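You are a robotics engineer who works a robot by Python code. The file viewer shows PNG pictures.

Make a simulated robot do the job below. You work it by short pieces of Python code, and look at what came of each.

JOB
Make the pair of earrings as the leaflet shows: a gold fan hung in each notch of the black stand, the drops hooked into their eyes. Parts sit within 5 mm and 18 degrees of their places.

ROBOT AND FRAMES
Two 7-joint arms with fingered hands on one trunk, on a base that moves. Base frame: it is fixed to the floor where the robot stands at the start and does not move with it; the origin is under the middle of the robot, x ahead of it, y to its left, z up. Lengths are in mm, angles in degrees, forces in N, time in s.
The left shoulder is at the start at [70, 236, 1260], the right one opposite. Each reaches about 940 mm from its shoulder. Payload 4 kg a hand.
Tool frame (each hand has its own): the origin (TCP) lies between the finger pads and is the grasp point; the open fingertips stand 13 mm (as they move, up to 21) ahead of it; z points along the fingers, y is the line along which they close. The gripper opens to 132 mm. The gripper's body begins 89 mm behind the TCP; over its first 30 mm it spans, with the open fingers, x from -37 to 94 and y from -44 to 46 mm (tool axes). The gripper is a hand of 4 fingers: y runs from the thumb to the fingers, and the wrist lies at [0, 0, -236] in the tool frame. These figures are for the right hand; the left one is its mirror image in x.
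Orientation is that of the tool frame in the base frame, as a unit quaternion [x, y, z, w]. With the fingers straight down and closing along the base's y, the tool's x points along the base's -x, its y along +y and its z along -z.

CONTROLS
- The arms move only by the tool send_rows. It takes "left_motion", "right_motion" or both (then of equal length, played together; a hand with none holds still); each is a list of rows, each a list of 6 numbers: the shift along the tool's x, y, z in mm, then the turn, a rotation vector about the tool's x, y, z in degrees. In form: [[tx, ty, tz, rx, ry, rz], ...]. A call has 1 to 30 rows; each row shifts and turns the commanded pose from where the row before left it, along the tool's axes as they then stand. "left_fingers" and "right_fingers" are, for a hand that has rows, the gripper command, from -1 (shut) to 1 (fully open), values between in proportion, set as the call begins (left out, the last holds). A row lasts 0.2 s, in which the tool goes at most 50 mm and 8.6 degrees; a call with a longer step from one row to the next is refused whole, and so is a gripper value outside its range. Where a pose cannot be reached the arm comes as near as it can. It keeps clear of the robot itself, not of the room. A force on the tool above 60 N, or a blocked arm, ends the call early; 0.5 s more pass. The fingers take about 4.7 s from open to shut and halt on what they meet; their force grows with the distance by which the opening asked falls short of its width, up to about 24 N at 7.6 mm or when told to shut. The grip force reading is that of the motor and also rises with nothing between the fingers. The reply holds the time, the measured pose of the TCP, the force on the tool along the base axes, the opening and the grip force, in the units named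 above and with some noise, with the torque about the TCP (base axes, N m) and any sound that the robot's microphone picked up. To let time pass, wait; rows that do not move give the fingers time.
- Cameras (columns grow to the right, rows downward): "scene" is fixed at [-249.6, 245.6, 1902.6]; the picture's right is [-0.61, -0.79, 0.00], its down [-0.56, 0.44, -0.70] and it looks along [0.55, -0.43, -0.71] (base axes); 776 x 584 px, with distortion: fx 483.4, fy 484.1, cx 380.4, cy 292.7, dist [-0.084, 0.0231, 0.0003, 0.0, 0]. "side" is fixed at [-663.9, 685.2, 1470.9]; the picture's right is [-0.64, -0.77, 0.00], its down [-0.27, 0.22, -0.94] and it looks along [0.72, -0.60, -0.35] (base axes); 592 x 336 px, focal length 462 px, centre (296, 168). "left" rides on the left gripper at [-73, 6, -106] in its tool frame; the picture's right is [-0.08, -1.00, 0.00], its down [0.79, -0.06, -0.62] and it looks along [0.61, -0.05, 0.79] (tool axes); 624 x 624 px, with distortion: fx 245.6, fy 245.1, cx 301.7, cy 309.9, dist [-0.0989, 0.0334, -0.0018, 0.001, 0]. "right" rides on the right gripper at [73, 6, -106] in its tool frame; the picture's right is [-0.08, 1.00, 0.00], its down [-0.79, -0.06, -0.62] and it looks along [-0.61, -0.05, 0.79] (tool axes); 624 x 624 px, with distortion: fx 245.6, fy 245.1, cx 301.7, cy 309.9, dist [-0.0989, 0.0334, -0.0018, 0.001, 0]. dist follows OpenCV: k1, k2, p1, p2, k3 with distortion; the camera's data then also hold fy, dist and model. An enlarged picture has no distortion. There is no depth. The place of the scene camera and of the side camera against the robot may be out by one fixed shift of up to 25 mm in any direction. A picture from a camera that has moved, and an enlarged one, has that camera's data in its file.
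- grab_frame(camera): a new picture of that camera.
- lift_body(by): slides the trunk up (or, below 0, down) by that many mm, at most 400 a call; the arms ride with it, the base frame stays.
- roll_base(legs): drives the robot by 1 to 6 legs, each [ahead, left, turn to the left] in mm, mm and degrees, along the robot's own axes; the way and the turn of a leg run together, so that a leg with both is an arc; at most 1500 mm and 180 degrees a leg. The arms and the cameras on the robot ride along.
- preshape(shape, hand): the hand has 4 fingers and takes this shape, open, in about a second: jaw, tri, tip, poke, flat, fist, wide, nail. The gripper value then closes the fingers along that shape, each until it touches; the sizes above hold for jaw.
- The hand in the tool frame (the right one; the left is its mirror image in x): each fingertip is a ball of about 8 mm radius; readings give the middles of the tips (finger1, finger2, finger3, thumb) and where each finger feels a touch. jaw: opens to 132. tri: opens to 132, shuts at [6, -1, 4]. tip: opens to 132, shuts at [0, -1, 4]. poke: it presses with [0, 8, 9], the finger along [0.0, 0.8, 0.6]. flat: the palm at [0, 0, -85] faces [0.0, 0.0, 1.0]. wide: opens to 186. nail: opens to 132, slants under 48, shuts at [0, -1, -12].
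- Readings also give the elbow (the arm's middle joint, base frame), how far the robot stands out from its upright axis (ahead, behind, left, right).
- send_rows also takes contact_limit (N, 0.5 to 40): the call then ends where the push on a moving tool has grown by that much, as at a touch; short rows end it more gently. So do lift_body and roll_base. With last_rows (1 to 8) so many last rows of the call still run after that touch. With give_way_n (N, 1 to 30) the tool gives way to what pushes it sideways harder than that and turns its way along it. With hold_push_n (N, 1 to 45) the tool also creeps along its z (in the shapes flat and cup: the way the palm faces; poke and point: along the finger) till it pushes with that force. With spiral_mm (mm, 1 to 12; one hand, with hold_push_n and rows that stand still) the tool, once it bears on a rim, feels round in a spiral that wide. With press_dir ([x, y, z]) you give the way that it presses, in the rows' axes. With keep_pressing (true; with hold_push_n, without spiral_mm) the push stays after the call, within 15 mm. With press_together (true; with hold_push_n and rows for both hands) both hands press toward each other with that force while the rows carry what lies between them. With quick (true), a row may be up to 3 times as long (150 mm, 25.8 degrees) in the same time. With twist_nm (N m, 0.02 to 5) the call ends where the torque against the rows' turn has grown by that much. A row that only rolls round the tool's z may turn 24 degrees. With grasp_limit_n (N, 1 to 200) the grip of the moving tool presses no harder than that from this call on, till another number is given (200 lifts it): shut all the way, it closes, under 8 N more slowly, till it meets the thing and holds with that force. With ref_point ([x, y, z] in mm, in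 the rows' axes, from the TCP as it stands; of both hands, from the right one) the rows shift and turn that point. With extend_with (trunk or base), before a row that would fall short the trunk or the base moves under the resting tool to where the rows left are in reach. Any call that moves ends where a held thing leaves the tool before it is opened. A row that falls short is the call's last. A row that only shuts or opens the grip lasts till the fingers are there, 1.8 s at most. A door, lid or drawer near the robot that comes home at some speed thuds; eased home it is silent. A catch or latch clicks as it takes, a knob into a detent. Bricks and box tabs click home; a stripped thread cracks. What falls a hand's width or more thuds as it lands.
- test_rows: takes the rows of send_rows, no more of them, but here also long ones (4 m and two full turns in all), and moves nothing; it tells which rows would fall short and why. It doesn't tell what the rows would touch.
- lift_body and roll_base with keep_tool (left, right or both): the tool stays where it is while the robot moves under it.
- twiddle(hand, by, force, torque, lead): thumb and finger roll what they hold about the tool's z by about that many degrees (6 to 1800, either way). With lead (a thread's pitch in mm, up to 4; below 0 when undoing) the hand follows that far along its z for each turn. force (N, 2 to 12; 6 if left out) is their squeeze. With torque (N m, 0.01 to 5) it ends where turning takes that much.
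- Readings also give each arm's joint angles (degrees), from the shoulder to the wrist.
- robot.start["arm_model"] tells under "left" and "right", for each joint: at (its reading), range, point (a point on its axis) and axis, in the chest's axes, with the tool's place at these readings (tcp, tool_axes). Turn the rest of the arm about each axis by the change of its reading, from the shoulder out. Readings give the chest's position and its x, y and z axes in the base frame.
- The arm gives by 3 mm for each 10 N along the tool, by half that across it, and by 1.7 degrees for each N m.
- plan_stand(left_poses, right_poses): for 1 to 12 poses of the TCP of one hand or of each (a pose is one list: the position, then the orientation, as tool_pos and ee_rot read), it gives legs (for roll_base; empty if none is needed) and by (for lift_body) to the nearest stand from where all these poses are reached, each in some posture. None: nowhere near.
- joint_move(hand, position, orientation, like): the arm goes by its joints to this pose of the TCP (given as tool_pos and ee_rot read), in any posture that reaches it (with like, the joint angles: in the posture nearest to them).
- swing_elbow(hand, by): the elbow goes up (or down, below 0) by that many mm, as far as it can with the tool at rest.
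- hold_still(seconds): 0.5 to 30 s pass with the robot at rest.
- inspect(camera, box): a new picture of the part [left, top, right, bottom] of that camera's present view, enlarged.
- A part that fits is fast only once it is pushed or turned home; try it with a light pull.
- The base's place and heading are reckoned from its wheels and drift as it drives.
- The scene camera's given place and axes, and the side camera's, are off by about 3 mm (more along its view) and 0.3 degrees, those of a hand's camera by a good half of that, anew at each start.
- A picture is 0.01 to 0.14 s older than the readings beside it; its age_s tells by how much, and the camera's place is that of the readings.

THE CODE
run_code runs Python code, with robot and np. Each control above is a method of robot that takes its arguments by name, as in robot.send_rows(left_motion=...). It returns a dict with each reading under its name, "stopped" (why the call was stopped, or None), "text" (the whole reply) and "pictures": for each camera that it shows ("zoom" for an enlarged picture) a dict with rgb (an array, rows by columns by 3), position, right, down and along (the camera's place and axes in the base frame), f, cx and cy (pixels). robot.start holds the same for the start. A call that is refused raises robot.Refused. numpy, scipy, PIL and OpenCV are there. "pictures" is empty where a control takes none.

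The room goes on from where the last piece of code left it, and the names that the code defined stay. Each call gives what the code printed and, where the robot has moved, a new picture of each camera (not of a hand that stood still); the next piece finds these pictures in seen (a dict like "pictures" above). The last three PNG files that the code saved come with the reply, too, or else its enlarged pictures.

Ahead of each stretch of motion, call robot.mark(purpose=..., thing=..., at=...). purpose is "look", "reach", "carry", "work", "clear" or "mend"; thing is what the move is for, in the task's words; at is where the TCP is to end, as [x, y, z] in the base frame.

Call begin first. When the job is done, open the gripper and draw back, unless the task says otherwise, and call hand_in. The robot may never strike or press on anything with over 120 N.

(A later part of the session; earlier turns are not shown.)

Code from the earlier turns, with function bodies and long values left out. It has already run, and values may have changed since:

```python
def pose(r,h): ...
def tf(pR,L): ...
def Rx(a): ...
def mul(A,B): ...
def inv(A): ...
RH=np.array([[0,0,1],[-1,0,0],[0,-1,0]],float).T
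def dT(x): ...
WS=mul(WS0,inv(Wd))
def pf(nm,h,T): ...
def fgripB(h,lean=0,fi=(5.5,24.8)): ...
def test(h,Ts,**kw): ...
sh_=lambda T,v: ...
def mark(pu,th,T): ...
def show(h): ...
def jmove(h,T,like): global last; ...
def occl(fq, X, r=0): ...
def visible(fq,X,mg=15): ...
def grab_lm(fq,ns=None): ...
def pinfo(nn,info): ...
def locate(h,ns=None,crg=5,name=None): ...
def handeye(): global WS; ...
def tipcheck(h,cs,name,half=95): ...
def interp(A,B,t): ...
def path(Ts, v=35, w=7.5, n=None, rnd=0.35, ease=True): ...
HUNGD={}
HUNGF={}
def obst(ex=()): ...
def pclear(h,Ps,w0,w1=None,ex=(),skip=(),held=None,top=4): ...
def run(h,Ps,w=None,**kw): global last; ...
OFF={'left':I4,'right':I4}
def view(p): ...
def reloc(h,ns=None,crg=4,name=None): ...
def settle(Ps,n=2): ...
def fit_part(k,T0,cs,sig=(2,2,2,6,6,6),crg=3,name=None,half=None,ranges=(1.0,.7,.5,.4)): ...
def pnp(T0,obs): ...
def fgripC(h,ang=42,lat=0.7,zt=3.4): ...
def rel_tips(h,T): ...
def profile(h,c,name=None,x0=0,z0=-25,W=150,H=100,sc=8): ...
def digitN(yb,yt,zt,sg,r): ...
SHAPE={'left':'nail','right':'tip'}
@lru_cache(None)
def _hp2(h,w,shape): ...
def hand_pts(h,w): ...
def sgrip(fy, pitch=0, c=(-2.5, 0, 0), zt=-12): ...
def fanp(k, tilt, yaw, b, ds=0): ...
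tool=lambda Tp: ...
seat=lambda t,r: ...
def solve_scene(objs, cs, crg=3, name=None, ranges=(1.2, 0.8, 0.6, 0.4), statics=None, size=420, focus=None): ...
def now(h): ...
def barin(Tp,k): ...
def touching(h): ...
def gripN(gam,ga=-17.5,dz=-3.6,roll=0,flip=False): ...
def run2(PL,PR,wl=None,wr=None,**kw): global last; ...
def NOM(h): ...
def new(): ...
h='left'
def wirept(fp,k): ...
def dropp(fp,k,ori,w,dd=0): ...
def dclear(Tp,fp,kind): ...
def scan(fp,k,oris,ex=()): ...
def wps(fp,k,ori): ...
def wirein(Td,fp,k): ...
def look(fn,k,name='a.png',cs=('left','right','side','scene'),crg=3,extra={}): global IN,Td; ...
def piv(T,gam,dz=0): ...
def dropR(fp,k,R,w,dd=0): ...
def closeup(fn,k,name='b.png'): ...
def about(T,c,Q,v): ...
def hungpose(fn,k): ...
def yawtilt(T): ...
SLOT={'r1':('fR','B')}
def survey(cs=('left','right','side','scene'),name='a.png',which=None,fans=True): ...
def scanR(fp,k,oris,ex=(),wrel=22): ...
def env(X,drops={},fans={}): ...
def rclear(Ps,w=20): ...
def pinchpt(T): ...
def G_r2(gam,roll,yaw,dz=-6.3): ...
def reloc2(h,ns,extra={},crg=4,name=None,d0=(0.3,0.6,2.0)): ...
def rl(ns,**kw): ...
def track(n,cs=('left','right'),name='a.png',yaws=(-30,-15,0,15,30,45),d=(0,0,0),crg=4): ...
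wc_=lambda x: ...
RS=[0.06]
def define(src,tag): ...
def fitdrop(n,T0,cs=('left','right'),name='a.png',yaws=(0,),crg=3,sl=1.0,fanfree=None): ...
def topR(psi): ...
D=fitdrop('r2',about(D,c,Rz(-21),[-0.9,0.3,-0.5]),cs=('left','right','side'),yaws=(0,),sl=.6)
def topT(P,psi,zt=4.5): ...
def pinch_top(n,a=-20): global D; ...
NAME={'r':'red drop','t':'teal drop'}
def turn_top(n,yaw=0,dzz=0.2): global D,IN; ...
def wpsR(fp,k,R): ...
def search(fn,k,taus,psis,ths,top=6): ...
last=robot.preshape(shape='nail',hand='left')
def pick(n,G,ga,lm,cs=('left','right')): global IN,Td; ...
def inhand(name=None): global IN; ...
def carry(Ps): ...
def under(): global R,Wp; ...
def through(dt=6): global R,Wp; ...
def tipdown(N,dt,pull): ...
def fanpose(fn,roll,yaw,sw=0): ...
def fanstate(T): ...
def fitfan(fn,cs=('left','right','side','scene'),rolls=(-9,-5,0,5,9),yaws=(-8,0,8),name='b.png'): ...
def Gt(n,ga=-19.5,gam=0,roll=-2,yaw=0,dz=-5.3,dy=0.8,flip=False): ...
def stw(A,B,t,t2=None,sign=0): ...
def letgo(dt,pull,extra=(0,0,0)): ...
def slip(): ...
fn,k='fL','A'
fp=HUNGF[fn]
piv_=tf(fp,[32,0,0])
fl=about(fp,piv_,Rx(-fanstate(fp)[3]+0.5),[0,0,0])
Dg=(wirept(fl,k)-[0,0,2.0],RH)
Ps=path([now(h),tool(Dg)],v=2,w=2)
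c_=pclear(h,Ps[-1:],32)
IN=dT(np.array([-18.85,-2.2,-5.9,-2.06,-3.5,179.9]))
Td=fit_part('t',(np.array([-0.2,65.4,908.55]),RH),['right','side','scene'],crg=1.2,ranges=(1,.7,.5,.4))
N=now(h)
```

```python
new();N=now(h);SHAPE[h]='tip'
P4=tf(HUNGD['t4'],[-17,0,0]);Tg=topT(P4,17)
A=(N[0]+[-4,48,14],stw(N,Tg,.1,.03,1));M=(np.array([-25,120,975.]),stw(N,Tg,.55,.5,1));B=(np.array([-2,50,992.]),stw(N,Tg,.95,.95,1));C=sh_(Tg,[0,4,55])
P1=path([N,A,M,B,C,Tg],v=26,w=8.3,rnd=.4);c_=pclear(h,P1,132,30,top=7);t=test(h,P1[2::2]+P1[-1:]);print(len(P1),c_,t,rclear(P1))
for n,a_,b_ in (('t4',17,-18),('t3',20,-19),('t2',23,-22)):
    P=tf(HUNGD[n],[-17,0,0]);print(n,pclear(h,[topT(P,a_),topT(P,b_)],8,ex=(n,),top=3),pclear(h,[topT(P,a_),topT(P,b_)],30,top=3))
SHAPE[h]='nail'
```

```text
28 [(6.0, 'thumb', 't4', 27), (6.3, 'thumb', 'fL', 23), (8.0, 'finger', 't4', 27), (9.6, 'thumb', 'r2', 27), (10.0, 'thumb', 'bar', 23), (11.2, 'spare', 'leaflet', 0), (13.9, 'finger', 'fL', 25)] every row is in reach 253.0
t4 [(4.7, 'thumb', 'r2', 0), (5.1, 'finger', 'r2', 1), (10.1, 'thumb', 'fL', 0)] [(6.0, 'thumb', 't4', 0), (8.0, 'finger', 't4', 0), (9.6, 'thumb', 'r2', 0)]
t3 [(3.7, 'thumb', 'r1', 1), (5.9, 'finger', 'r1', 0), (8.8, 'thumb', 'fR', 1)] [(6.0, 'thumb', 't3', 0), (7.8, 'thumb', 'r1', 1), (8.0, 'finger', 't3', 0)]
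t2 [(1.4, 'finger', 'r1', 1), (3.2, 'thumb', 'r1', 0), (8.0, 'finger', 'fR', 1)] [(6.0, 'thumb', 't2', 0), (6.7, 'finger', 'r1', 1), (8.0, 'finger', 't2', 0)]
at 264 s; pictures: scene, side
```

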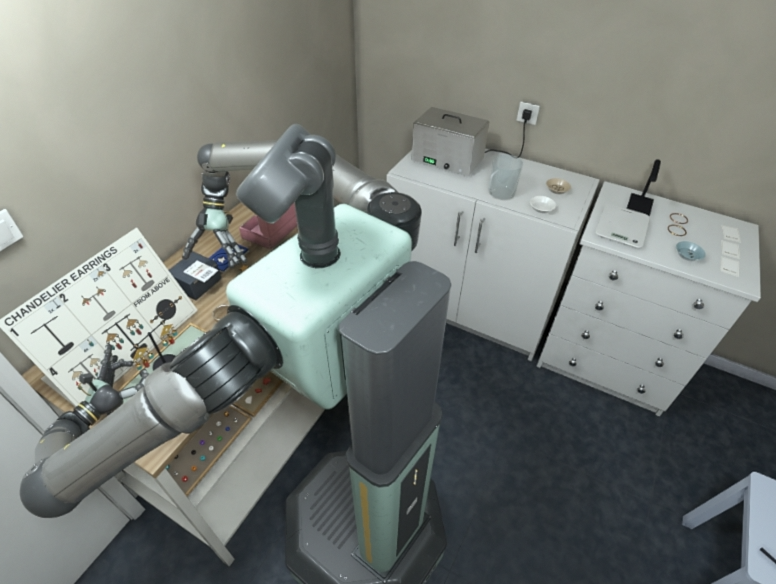

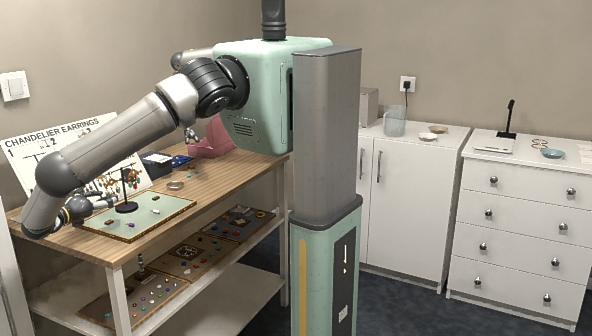

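```python
mark('mend','teal drop',Tg)
last=robot.preshape(shape='tip',hand='left');SHAPE[h]='tip';new();N=now(h)
B=(np.array([-2,40,994.]),stw(N,Tg,.96,.96,1));C=sh_(Tg,[0,0,55])
P1=path([N,A,M,B,C,Tg],v=22,w=8.3,rnd=.4);c_=pclear(h,P1,132,42,top=7);print(len(P1),c_);assert c_[0][0]>9
run(h,settle(P1,2),42)
RS[0]=0.12
survey(cs=('left','right','side'),which=['t1','r2','t4'])
print(tf(mul(inv(now(h)),HUNGD['t4']),[-17,0,0]))
```

```text
29 [(11.2, 'spare', 'leaflet', 0), (12.0, 'thumb', 't4', 28), (12.7, 'thumb', 'fL', 24), (13.7, 'thumb', 'r2', 28), (14.0, 'finger', 't4', 28), (14.2, 'thumb', 'bar', 24), (18.5, 'finger', 'bar', 24)]
left t 271.5 stop None pos [ -2.68  22.82 898.74] w 41.7 gf 0.0 F [0.65 1.03 0.1 ] q [ 107.   33. -125.  101.  -62.    9.    2.] tips [-0.3, 28.5, 5.3] [-0.3, -30.7, 3.8]
['left_mean force: [-0.15, 0.29, 0.1]', 'right_mean force: [0.0, -0.24, 0.16]', "left joints allow a turn about the tool's z of: [180.0, -170.0]"]
  err [ 0.78  1.72 -2.56  0.15  0.32 -0.12]
purple/le:0.96,0.08 white/le:0.98,0.06 stand/le:0.66,0.06 stand/le:0.44,0.03 stand/le:0.34,0.08 purple/ri:0.94,0.06 white/ri:0.97,0.06 stand/ri:0.55,0.08 stand/ri:0.60,0.08 stand/ri:0.19,0.08 stand/si:0.50,0.06 stand/si:0.42,0.06 stand/si:0.19,0.05 fL/le:0.80,0.09 fR/le:0.75,0.09 fL/ri:0.85,0.07 fR/ri:0.86,0.08 fL/si:0.86,0.05 fR/si:0.19,0.17
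  left [ 0.92  0.67  0.45 -0.1  -0.06  0.17] total [ 1.35 -1.13  1.65]
  right [ 0.46 -0.28 -0.47  0.01  0.01 -0.08] total [0.12 1.59 2.33]
  fL [ 0.02  0.05  0.04 -0.05 -0.13  0.08]
  fR [ 0.01 -0.46 -0.1   0.05  0.08 -0.2 ]
fL ('bar at u,n', array([28.76, -0.04]), 'ds', np.float64(0.54), 'yaw', np.float64(0.5)) [-0.04  0.6  -0.34  0.55 -0.16  0.08]
fR ('bar at u,n', array([28.81,  0.21]), 'ds', np.float64(-0.68), 'yaw', np.float64(5.0)) [-0.01 -0.66 -0.67  5.01  0.17  0.19]
t1 [ -0.01  64.96 908.58] ('tilt', np.float64(1.1), 'yaw', np.float64(-1.7)) t1/le:0.91,0.05 t1/ri:0.75,0.06 t1/si:0.91,0.05
r2 [  0.27  45.37 901.56] ('tilt', np.float64(1.0), 'yaw', np.float64(0.2)) r2/le:0.88,0.05 r2/ri:0.69,0.05 r2/si:0.95,0.05
t4 [  0.18  24.81 908.72] ('tilt', np.float64(1.8), 'yaw', np.float64(36.6)) t4/le:0.78,0.03 t4/ri:0.67,0.07 t4/si:0.94,0.04
[-0.19 -2.19  7.42]
at 272 s; pictures: scene, left, side, a.png
```

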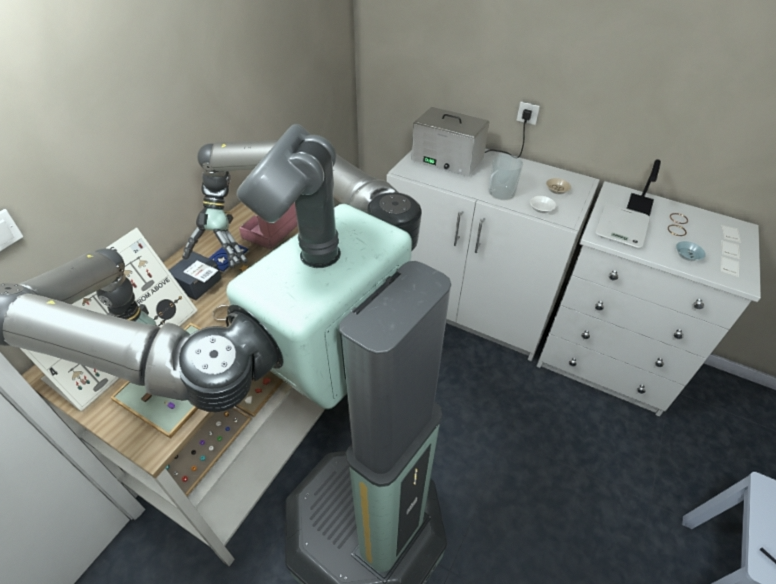

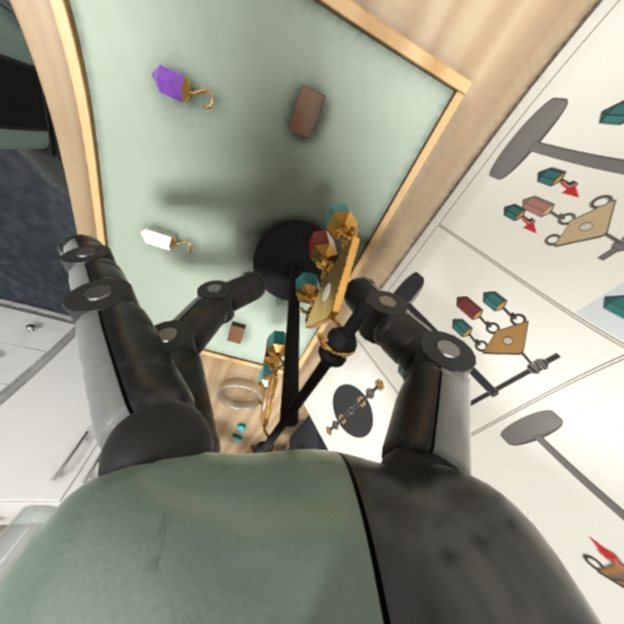

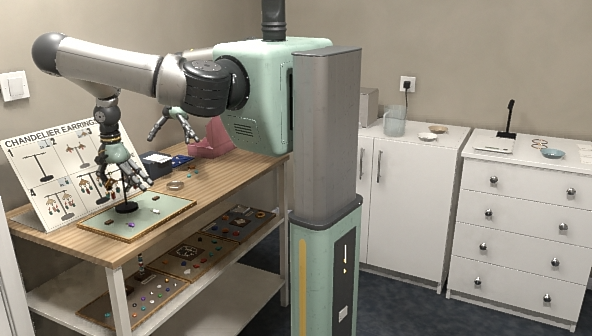

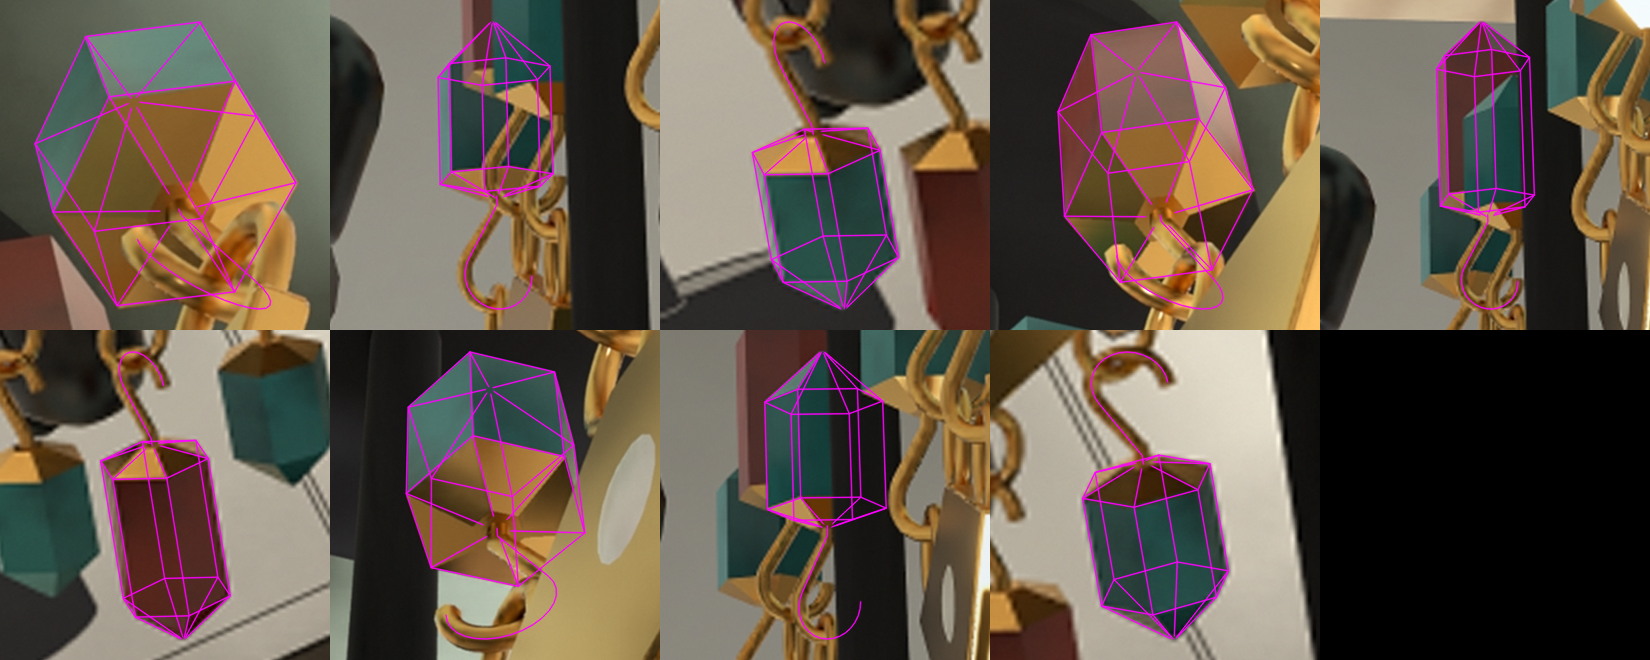

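```python
def pinch_top(n,a=-17.5):
    global D
    new();solve_scene({f:('f',HUNGF[f],(.2,.2,.2,.5,.5,.5)) for f in HUNGF},['left','right'],crg=1.5)
    T0=now(h);e=tf(mul(inv(T0),HUNGD[n]),[a,0,0])-[0.3,-1.5,4.5];print('e',e)
    T1=mul(T0,(e,np.eye(3)));mark('mend',NAME[n[0]],T1)
    run(h,settle([T0,interp(T0,T1,.6),T1],7),0,grasp_limit_n=2)
    new();solve_scene({},['left','right'])
    D=fitdrop(n,HUNGD[n],cs=('left','right','side'),yaws=(-10,0,10),sl=.6)
    print(tf(mul(inv(now(h)),D),[a,0,0]))
pinch_top('t4')
```

```text
purple/le:0.96,0.06 white/le:0.98,0.07 stand/le:0.66,0.06 stand/le:0.43,0.05 stand/le:0.34,0.08 purple/ri:0.94,0.06 white/ri:0.97,0.06 stand/ri:0.56,0.06 stand/ri:0.59,0.06 stand/ri:0.19,0.08 fL/le:0.80,0.08 fR/le:0.76,0.08 fL/ri:0.85,0.07 fR/ri:0.86,0.08
  left [-0.    0.07  0.   -0.04  0.    0.  ] total [ 1.34 -1.06  1.64]
  right [ 0.02 -0.04  0.04 -0.01 -0.01 -0.  ] total [0.12 1.55 2.43]
  fL [ 0.06  0.14  0.04 -0.02 -0.05  0.16]
  fR [-0.03  0.08  0.02 -0.03 -0.01  0.1 ]
e [-0.42 -0.67  3.41]
left t 273.6 stop None pos [ -0.3   25.07 895.73] w 8.8 gf 1.8 F [ 0.12 -0.49  0.1 ] q [ 107.   33. -125.  101.  -62.    9.    1.] tips [0.2, 14.1, 5.8] [0.3, -13.3, 4.3]
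['left_mean force: [0.07, 0.15, -0.02]', 'left_touch: [-, [1.4, 6.3, 4.8], -, [-0.4, -4.0, 4.0]]', 'right_mean force: [0.13, 0.17, -0.02]', "left joints allow a turn about the tool's z of: [180.0, -180.0]"]
  err [-0.62 -1.23 -0.01  0.01 -0.   -0.21]
purple/le:0.97,0.08 white/le:0.98,0.06 stand/le:0.60,0.06 stand/le:0.41,0.05 stand/le:0.30,0.08 purple/ri:0.91,0.06 white/ri:0.97,0.06 stand/ri:0.57,0.08 stand/ri:0.58,0.06 stand/ri:0.18,0.05
  left [-0.74  0.29  0.35 -0.04 -0.02 -0.16] total [-0.23 -1.14  1.96]
  right [ 0.21 -0.25  0.1  -0.    0.   -0.01] total [0.18 1.33 2.43]
   try -10 141 [ -2.97  24.88 908.99] 38.7 [ 0.   -0.16 -0.03]
   try 0 145 [ -2.96  24.89 908.99] 39.3 [ 0.01 -0.19 -0.04]
   try 10 145 [ -2.98  24.89 908.98] 39.8 [ 0.03 -0.16 -0.02]
t4 [ -2.96  24.89 908.99] body [ -1.84  24.3  889.03] ('tilt', np.float64(3.6), 'yaw', np.float64(39.3)) t4/le:0.59,0.07 t4/ri:0.44,0.13 t4/si:0.79,0.06
tips [[-14.33  20.74 890.18]
 [ 11.85  28.82 891.76]]
[0.6  1.27 4.53]
at 274 s; pictures: scene, left, side, a.png
```

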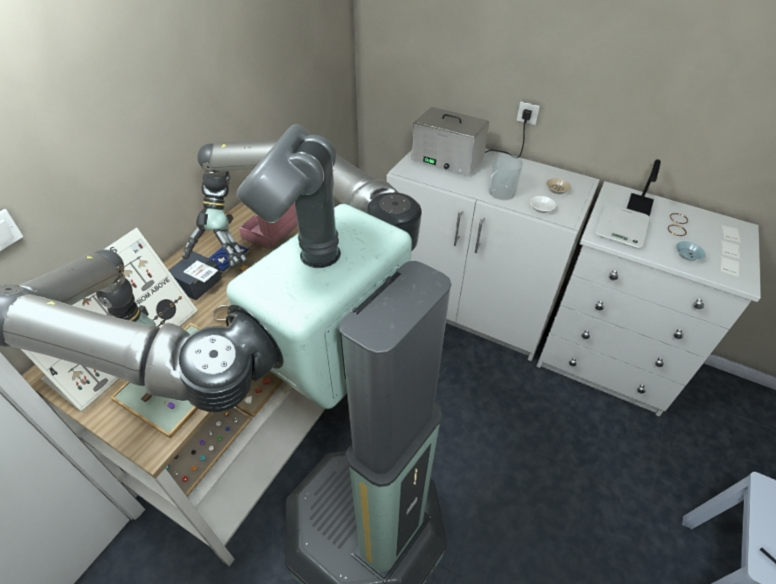

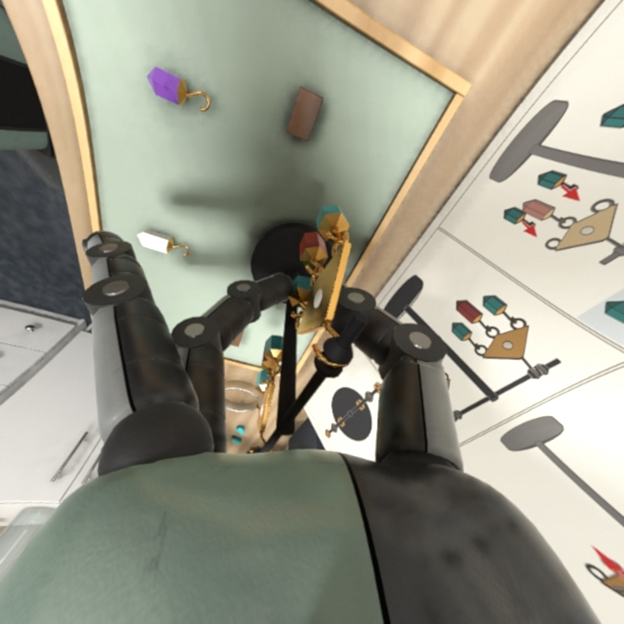

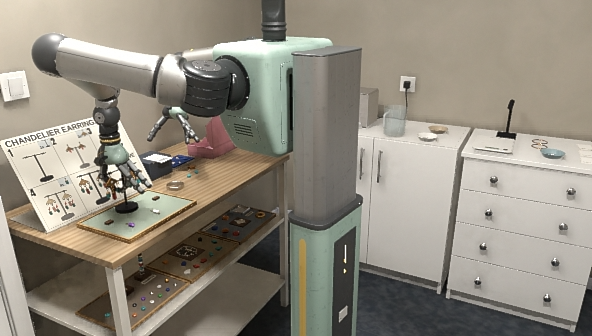

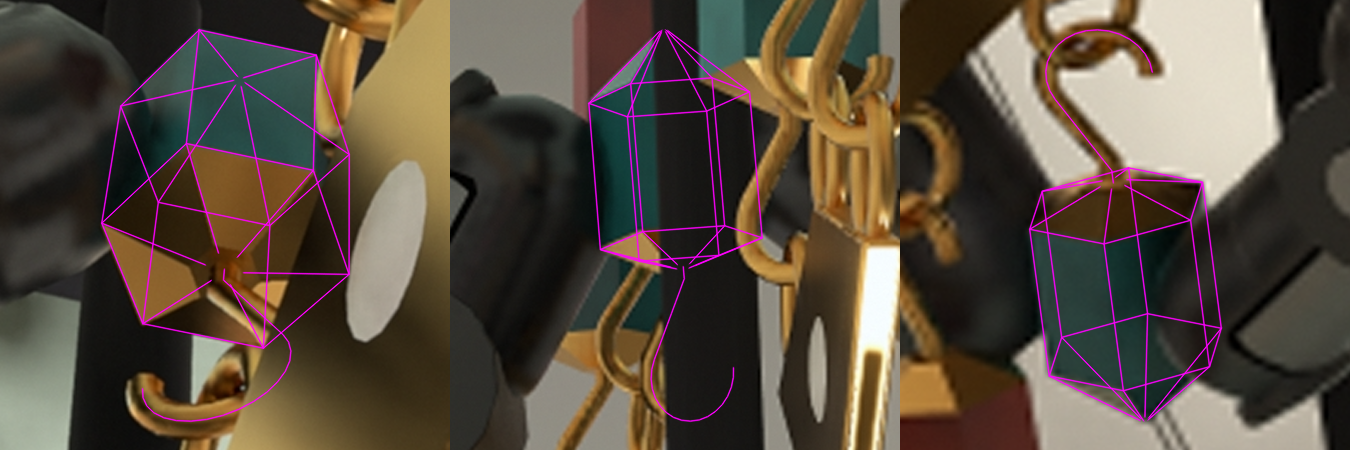

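```python
new();D=fitdrop('t4',D,cs=('left','right','side'),yaws=(0,),sl=.6,crg=2)
turn_top('t4',0.5)
```

```text
try 0 145 [ -2.99  24.89 908.98] 39.6 [-0.01 -0.19 -0.06]
t4 [ -2.99  24.89 908.98] body [ -1.82  24.3  889.02] ('tilt', np.float64(3.7), 'yaw', np.float64(39.6)) t4/le:0.61,0.09 t4/ri:0.44,0.13 t4/si:0.79,0.07
tips [[-14.35  20.74 890.15]
 [ 11.83  28.82 891.74]]
9 [  0.57  25.29 908.44] [(2.6, 'finger', 'r2', 8), (4.1, 'thumb', 'r2', 0), (8.4, 'finger', 'fL', 8)]
left t 275.6 stop None pos [  4.45  23.83 893.94] w 8.2 gf 2.1 F [-0.8 -0.1  1.1] q [ 105.   29. -124.   96.  -66.   11.  -39.] tips [0.2, 14.1, 5.8] [0.3, -13.3, 4.3]
['left_touch: [-, [1.5, 7.3, 5.0], -, [-0.3, -4.8, 4.4]]', "left joints allow a turn about the tool's z of: [140.0, -210.0]"]
  err [ 0.39 -2.75  1.37  0.06  0.09  0.3 ]
purple/le:0.97,0.05 stand/le:0.58,0.08 stand/le:0.28,0.06 stand/le:0.37,0.05 purple/ri:0.92,0.06 white/ri:0.96,0.06 stand/ri:0.54,0.06 stand/ri:0.57,0.08 stand/ri:0.18,0.06
  left [-1.57  0.74  0.59  0.11  0.21  0.21] total [-1.67 -0.79  1.78]
  right [-0.17  0.02  0.29  0.01  0.    0.01] total [0.1  1.36 2.67]
   try 0 74 [  1.4   26.39 907.38] -3.2 [ 0.03  1.06 -0.69]
t4 [  1.4   26.39 907.38] body [  1.25  27.15 887.4 ] ('tilt', np.float64(2.2), 'yaw', np.float64(-3.2)) t4/le:0.48,0.12 t4/ri:0.52,0.11 t4/si:0.20,0.11
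tips [[-10.53  31.   888.73]
 [ 14.89  20.65 888.94]]
at 276 s; pictures: scene, left, side, a.png
```

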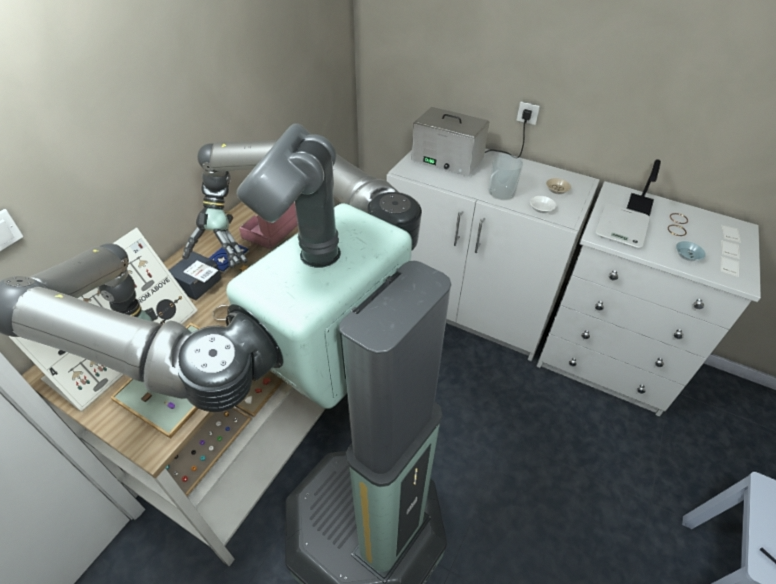

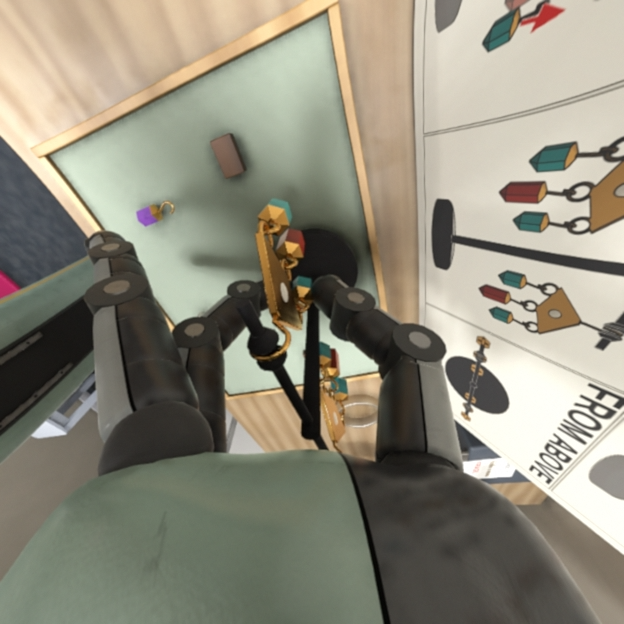

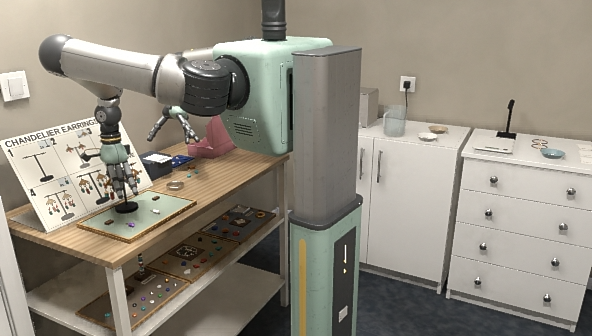

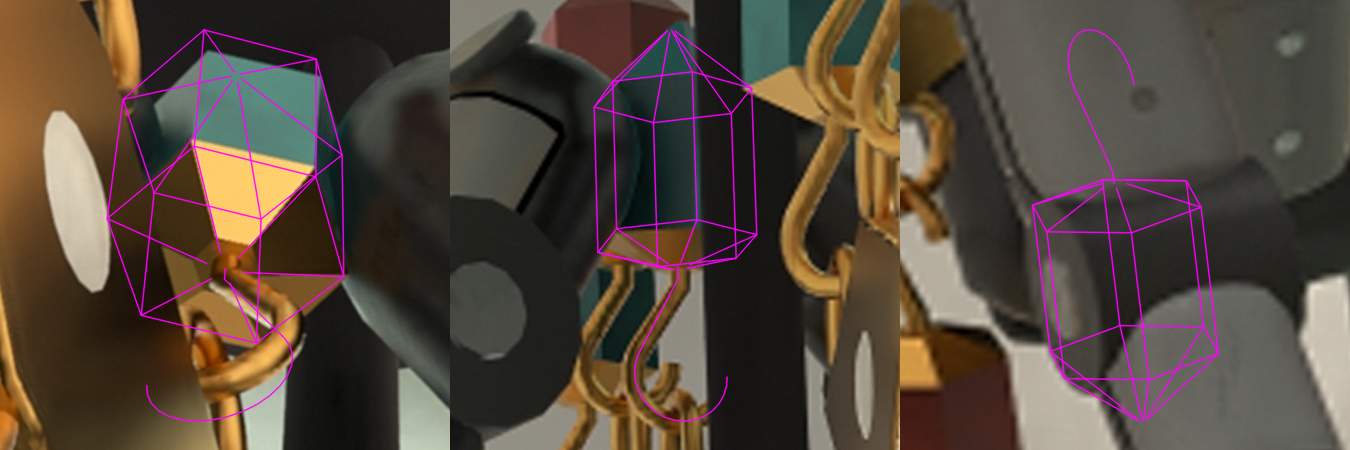

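```python
new();T0=now(h)
mark('clear','teal drop',T0)
run(h,[T0]*3,38)
```

```text
left t 277.7 stop None pos [  2.48  24.55 894.44] w 38.1 gf 0.1 F [-0.43 -0.25  0.6 ] q [ 105.   29. -124.   96.  -66.   11.  -39.] tips [-0.3, 26.4, 4.7] [0.3, -29.1, 3.8]
['left_mean force: [-0.02, 0.12, 0.26]', 'right_mean force: [-0.03, -0.02, 0.14]', "left joints allow a turn about the tool's z of: [140.0, -210.0]"]
  err [ 0.16  0.25  0.13 -0.01 -0.02 -0.05]
at 278 s; pictures: scene, left, side
```

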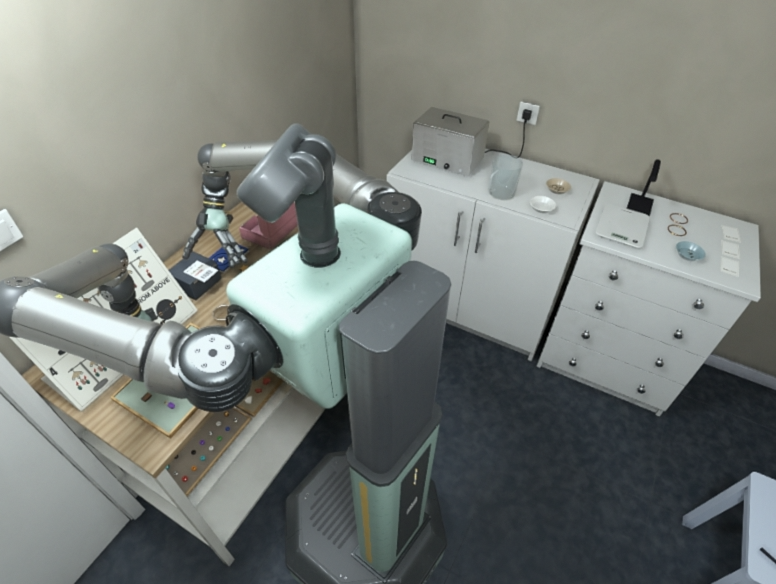

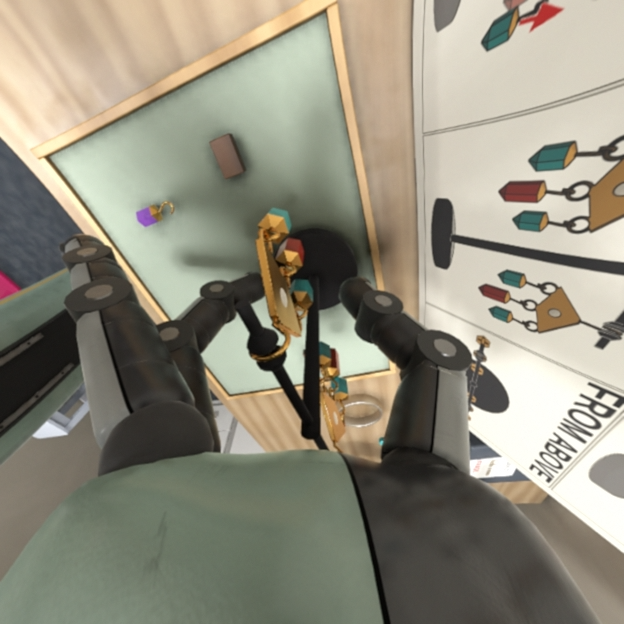

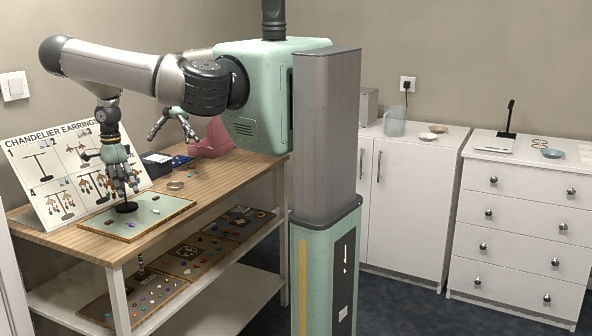

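```python
survey(cs=('left','right','side'),which=['t1','r2','t4','t3'])
for n in HUNGF: print(n,fanstate(HUNGF[n]))
```

```text
purple/le:0.98,0.05 stand/le:0.58,0.05 stand/le:0.29,0.03 stand/le:0.37,0.06 purple/ri:0.94,0.06 white/ri:0.96,0.05 stand/ri:0.53,0.07 stand/ri:0.58,0.08 stand/ri:0.18,0.05 stand/si:0.33,0.06 stand/si:0.28,0.06 stand/si:0.13,0.07 fL/le:0.84,0.07 fR/le:0.68,0.08 fL/ri:0.81,0.05 fR/ri:0.86,0.08 fL/si:0.54,0.07 fR/si:0.53,0.05
  left [ 0.25 -0.09 -0.08  0.05 -0.05 -0.19] total [-1.27 -0.87  1.7 ]
  right [ 0.04  0.12 -0.28 -0.01 -0.01  0.  ] total [0.14 1.49 2.47]
  fL [ 0.05 -1.15 -0.13 -1.16 -0.29  0.72]
  fR [ 0.02  0.26  0.   -0.11 -0.27  0.08]
fL ('bar at u,n', array([28.71, -0.04]), 'ds', np.float64(-0.25), 'yaw', np.float64(-0.6)) [ 0.02 -0.55 -0.48 -0.62 -0.45  0.8 ]
fR ('bar at u,n', array([28.8 ,  0.05]), 'ds', np.float64(-0.39), 'yaw', np.float64(4.9)) [ 0.01 -0.41 -0.65  4.89 -0.11  0.25]
t1 [  0.61  63.86 908.28] ('tilt', np.float64(2.1), 'yaw', np.float64(-2.2)) t1/le:0.90,0.05 t1/ri:0.74,0.05 t1/si:0.94,0.05
r2 [  0.52  43.8  901.6 ] ('tilt', np.float64(1.9), 'yaw', np.float64(-0.2)) r2/le:0.90,0.06 r2/ri:0.70,0.04 r2/si:0.98,0.04
t4 [  0.12  23.98 908.84] ('tilt', np.float64(0.5), 'yaw', np.float64(7.0)) t4/le:0.75,0.05 t4/ri:0.58,0.03
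t3 [ -1.14 -24.86 908.63] ('tilt', np.float64(0.6), 'yaw', np.float64(41.5)) t3/le:0.61,0.05 t3/ri:0.79,0.06
fL ('yaw', np.float64(-0.6), 'lean', np.float64(-0.8), 'swing', np.float64(-0.5))
fR ('yaw', np.float64(4.9), 'lean', np.float64(-0.3), 'swing', np.float64(-0.1))
at 278 s; pictures: a.png
```

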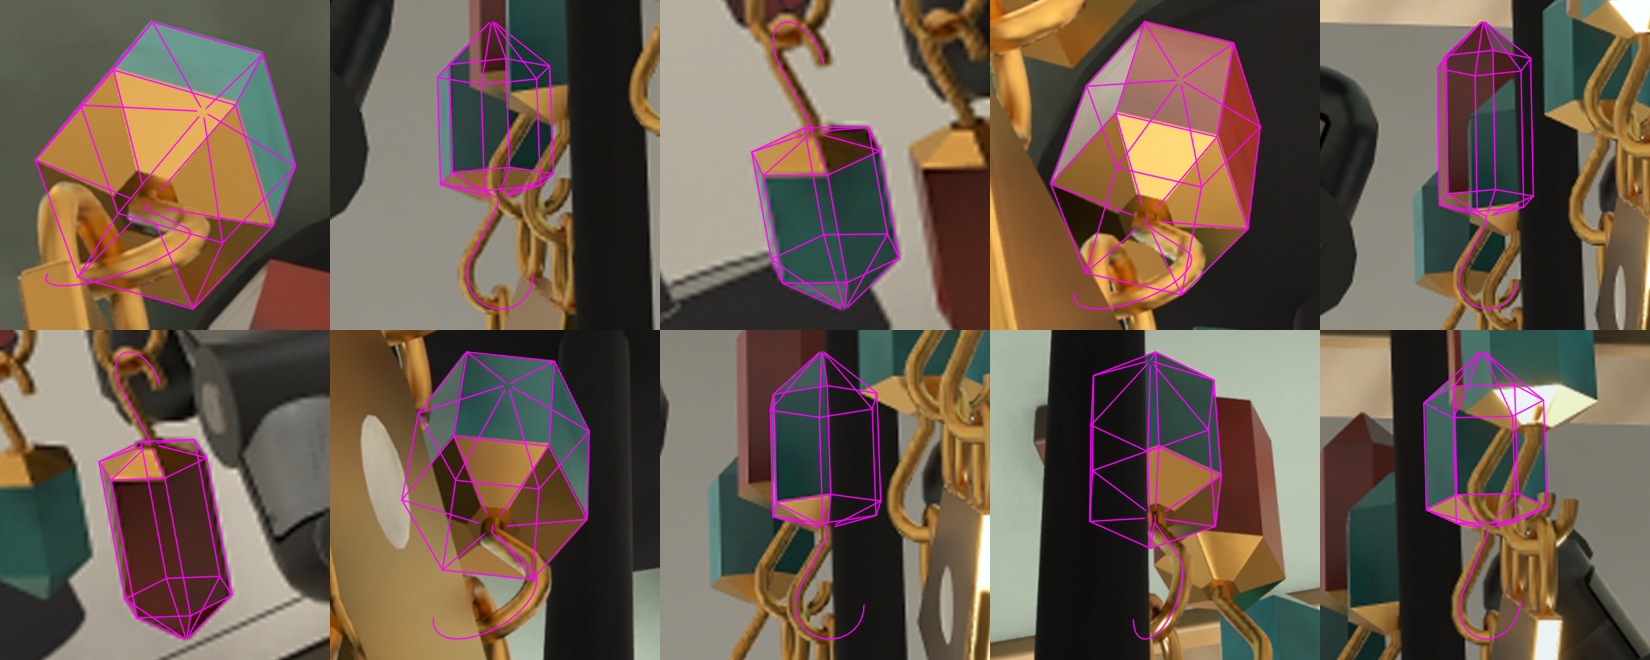

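```python
new();T0=now(h);P=tf(HUNGD['t3'],[-17.5,0,0]);Tg=topT(P,23)
Ps=path([T0,topT([0,5,893],0),Tg],v=14,w=7.5)
c_=pclear(h,Ps,38,top=5);print(len(Ps),c_,test(h,Ps[1:]));assert c_[0][0]>6
mark('mend','teal drop',Tg)
run(h,settle(Ps,2))
```

```text
9 [(8.1, 'finger', 't4', 1), (8.3, 'finger', 'r2', 0), (10.0, 'thumb', 't3', 8), (10.6, 'finger', 't3', 6), (12.6, 'spare', 'fL', 0)] every row is in reach
left t 279.8 stop None pos [ -5.28 -24.91 895.89] w 38.1 gf 0.1 F [0.03 0.32 1.4 ] q [  99.   28. -114.   96.  -70.    6.    9.] tips [-0.3, 26.4, 4.7] [0.3, -29.1, 3.8]
['left_mean force: [0.17, -0.08, 0.01]', 'right_mean force: [0.03, -0.19, -0.14]', "left joints allow a turn about the tool's z of: [190.0, -170.0]"]
  err [-1.23  2.16 -0.26  0.04  0.08  0.08]
at 280 s; pictures: scene, left, side
```

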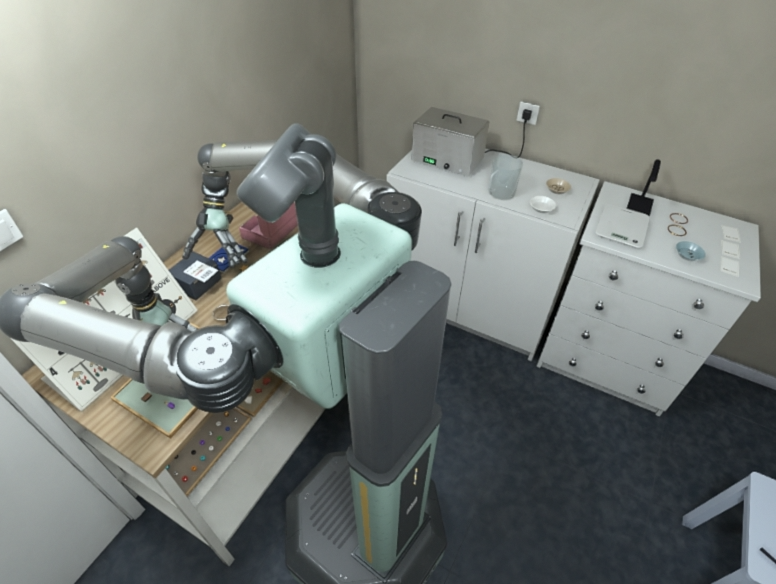

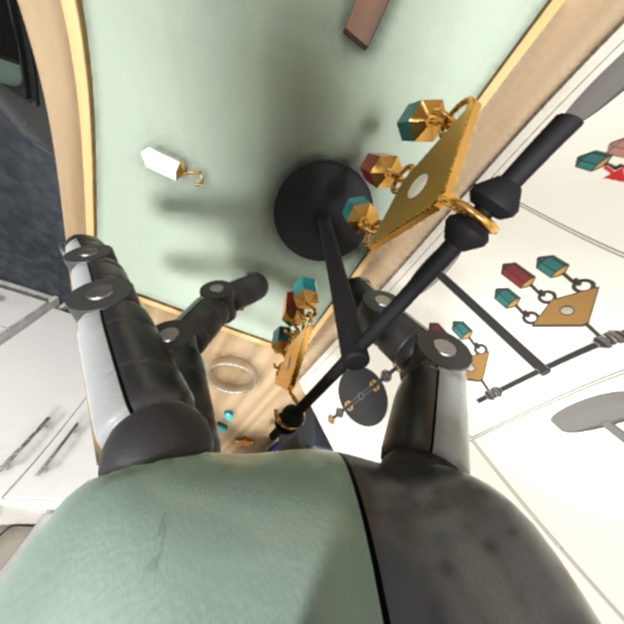

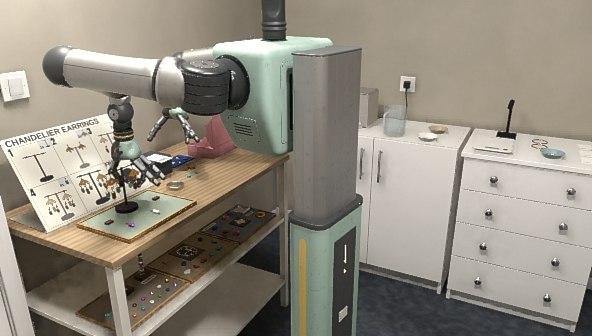

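```python
survey(cs=('left','right','side'),which=['t4','t3'])
print(tf(mul(inv(now(h)),HUNGD['t3']),[-17.5,0,0]))
```

```text
white/le:0.93,0.05 stand/le:0.44,0.08 stand/le:0.42,0.08 stand/le:0.25,0.05 purple/ri:0.90,0.06 white/ri:0.97,0.06 stand/ri:0.55,0.08 stand/ri:0.58,0.08 stand/ri:0.18,0.08 stand/si:0.54,0.05 stand/si:0.49,0.05 stand/si:0.15,0.05 fL/le:0.90,0.06 fR/le:0.77,0.08 fL/ri:0.80,0.06 fR/ri:0.86,0.08 fL/si:0.86,0.05 fR/si:0.84,0.06
  left [ 2.72 -0.06 -0.95 -0.   -0.15 -0.04] total [ 1.18 -1.05  1.43]
  right [ 0.   -0.02 -0.11 -0.    0.01 -0.02] total [0.03 1.45 2.47]
  fL [-0.03 -0.06  0.   -0.12  0.12  0.04]
  fR [-0.03  0.13  0.08 -0.08  0.14  0.22]
fL ('bar at u,n', array([28.74,  0.01]), 'ds', np.float64(-0.29), 'yaw', np.float64(-0.7)) [-0.01 -0.61 -0.47 -0.74 -0.33  0.83]
fR ('bar at u,n', array([28.83,  0.01]), 'ds', np.float64(-0.14), 'yaw', np.float64(4.8)) [-0.03 -0.28 -0.56  4.81  0.02  0.48]
t4 [  0.23  23.93 908.76] ('tilt', np.float64(1.0), 'yaw', np.float64(7.2)) t4/le:0.93,0.04 t4/ri:0.62,0.06 t4/si:0.88,0.04
t3 [ -1.06 -24.72 908.6 ] ('tilt', np.float64(1.3), 'yaw', np.float64(41.5)) t3/le:0.94,0.03 t3/ri:0.82,0.06 t3/si:0.95,0.05
[ 0.57 -1.14  3.83]
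at 280 s; pictures: a.png
```

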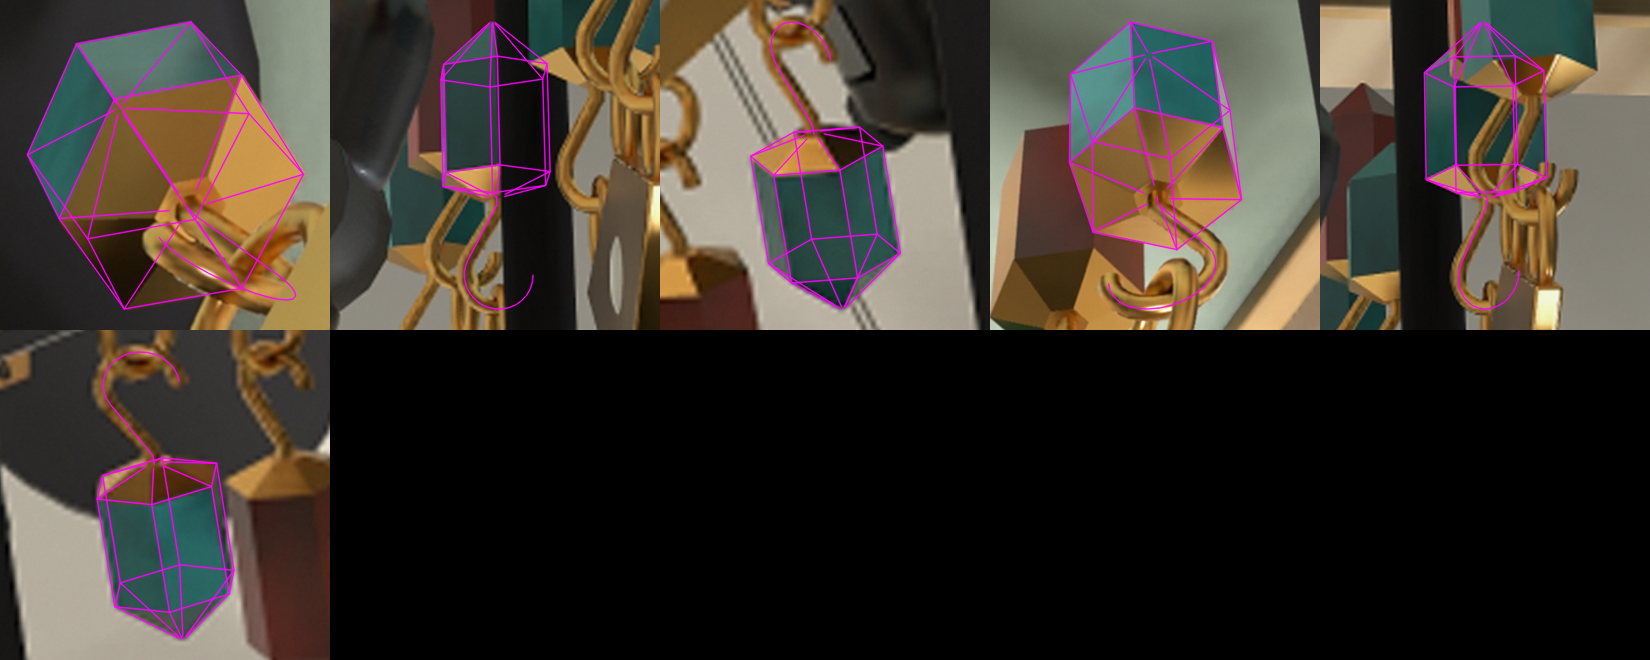

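```python
def shut_top(n):
    global D
    new();T0=now(h);mark('mend',NAME[n[0]],T0)
    run(h,settle([T0],8),0,grasp_limit_n=2)
    new();solve_scene({},['left','right'])
    D=fitdrop(n,HUNGD[n],cs=('left','right','side'),yaws=(-10,0,10),sl=.6)
    print(tf(mul(inv(now(h)),D),[-17.5,0,0]))
shut_top('t3')
```

```text
left t 282.8 stop None pos [ -2.5  -24.86 894.92] w 9.8 gf 2.2 F [-0.15 -0.37  0.6 ] q [  99.   28. -114.   96.  -70.    6.    8.] tips [0.0, 14.2, 5.4] [-0.2, -14.0, 2.6]
['left_mean force: [0.06, -0.07, 0.02]', 'left_touch: [-, [0.8, 7.5, 4.8], -, [-0.8, -4.8, 3.9]]', 'right_mean force: [-0.02, 0.06, -0.08]', "left joints allow a turn about the tool's z of: [190.0, -170.0]"]
  err [-0.07 -0.1   0.01 -0.02 -0.01  0.05]
white/le:0.93,0.05 stand/le:0.42,0.08 stand/le:0.39,0.06 stand/le:0.26,0.03 purple/ri:0.92,0.06 white/ri:0.96,0.05 stand/ri:0.57,0.08 stand/ri:0.59,0.05 stand/ri:0.13,0.08
  left [-0.15  0.01  0.16 -0.06 -0.07 -0.05] total [ 1.09 -0.94  1.6 ]
  right [ 0.02  0.02  0.01 -0.    0.    0.  ] total [0.07 1.49 2.41]
   try -10 175 [ -3.95 -26.17 908.58] 41.9 [-0.05 -0.04 -0.09]
   try 0 178 [ -3.95 -26.16 908.59] 42.2 [-0.05 -0.01 -0.05]
   try 10 181 [ -3.89 -26.17 908.57] 43.6 [-0.03  0.05 -0.03]
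t3 [ -3.89 -26.17 908.57] body [ -3.84 -25.85 888.57] ('tilt', np.float64(0.9), 'yaw', np.float64(43.6)) t3/le:0.84,0.09 t3/ri:0.64,0.09 t3/si:0.79,0.06
tips [[-15.76 -30.31 889.62]
 [ 10.15 -19.21 892.51]]
[0.48 1.51 4.03]
at 283 s; pictures: scene, left, side, a.png
```

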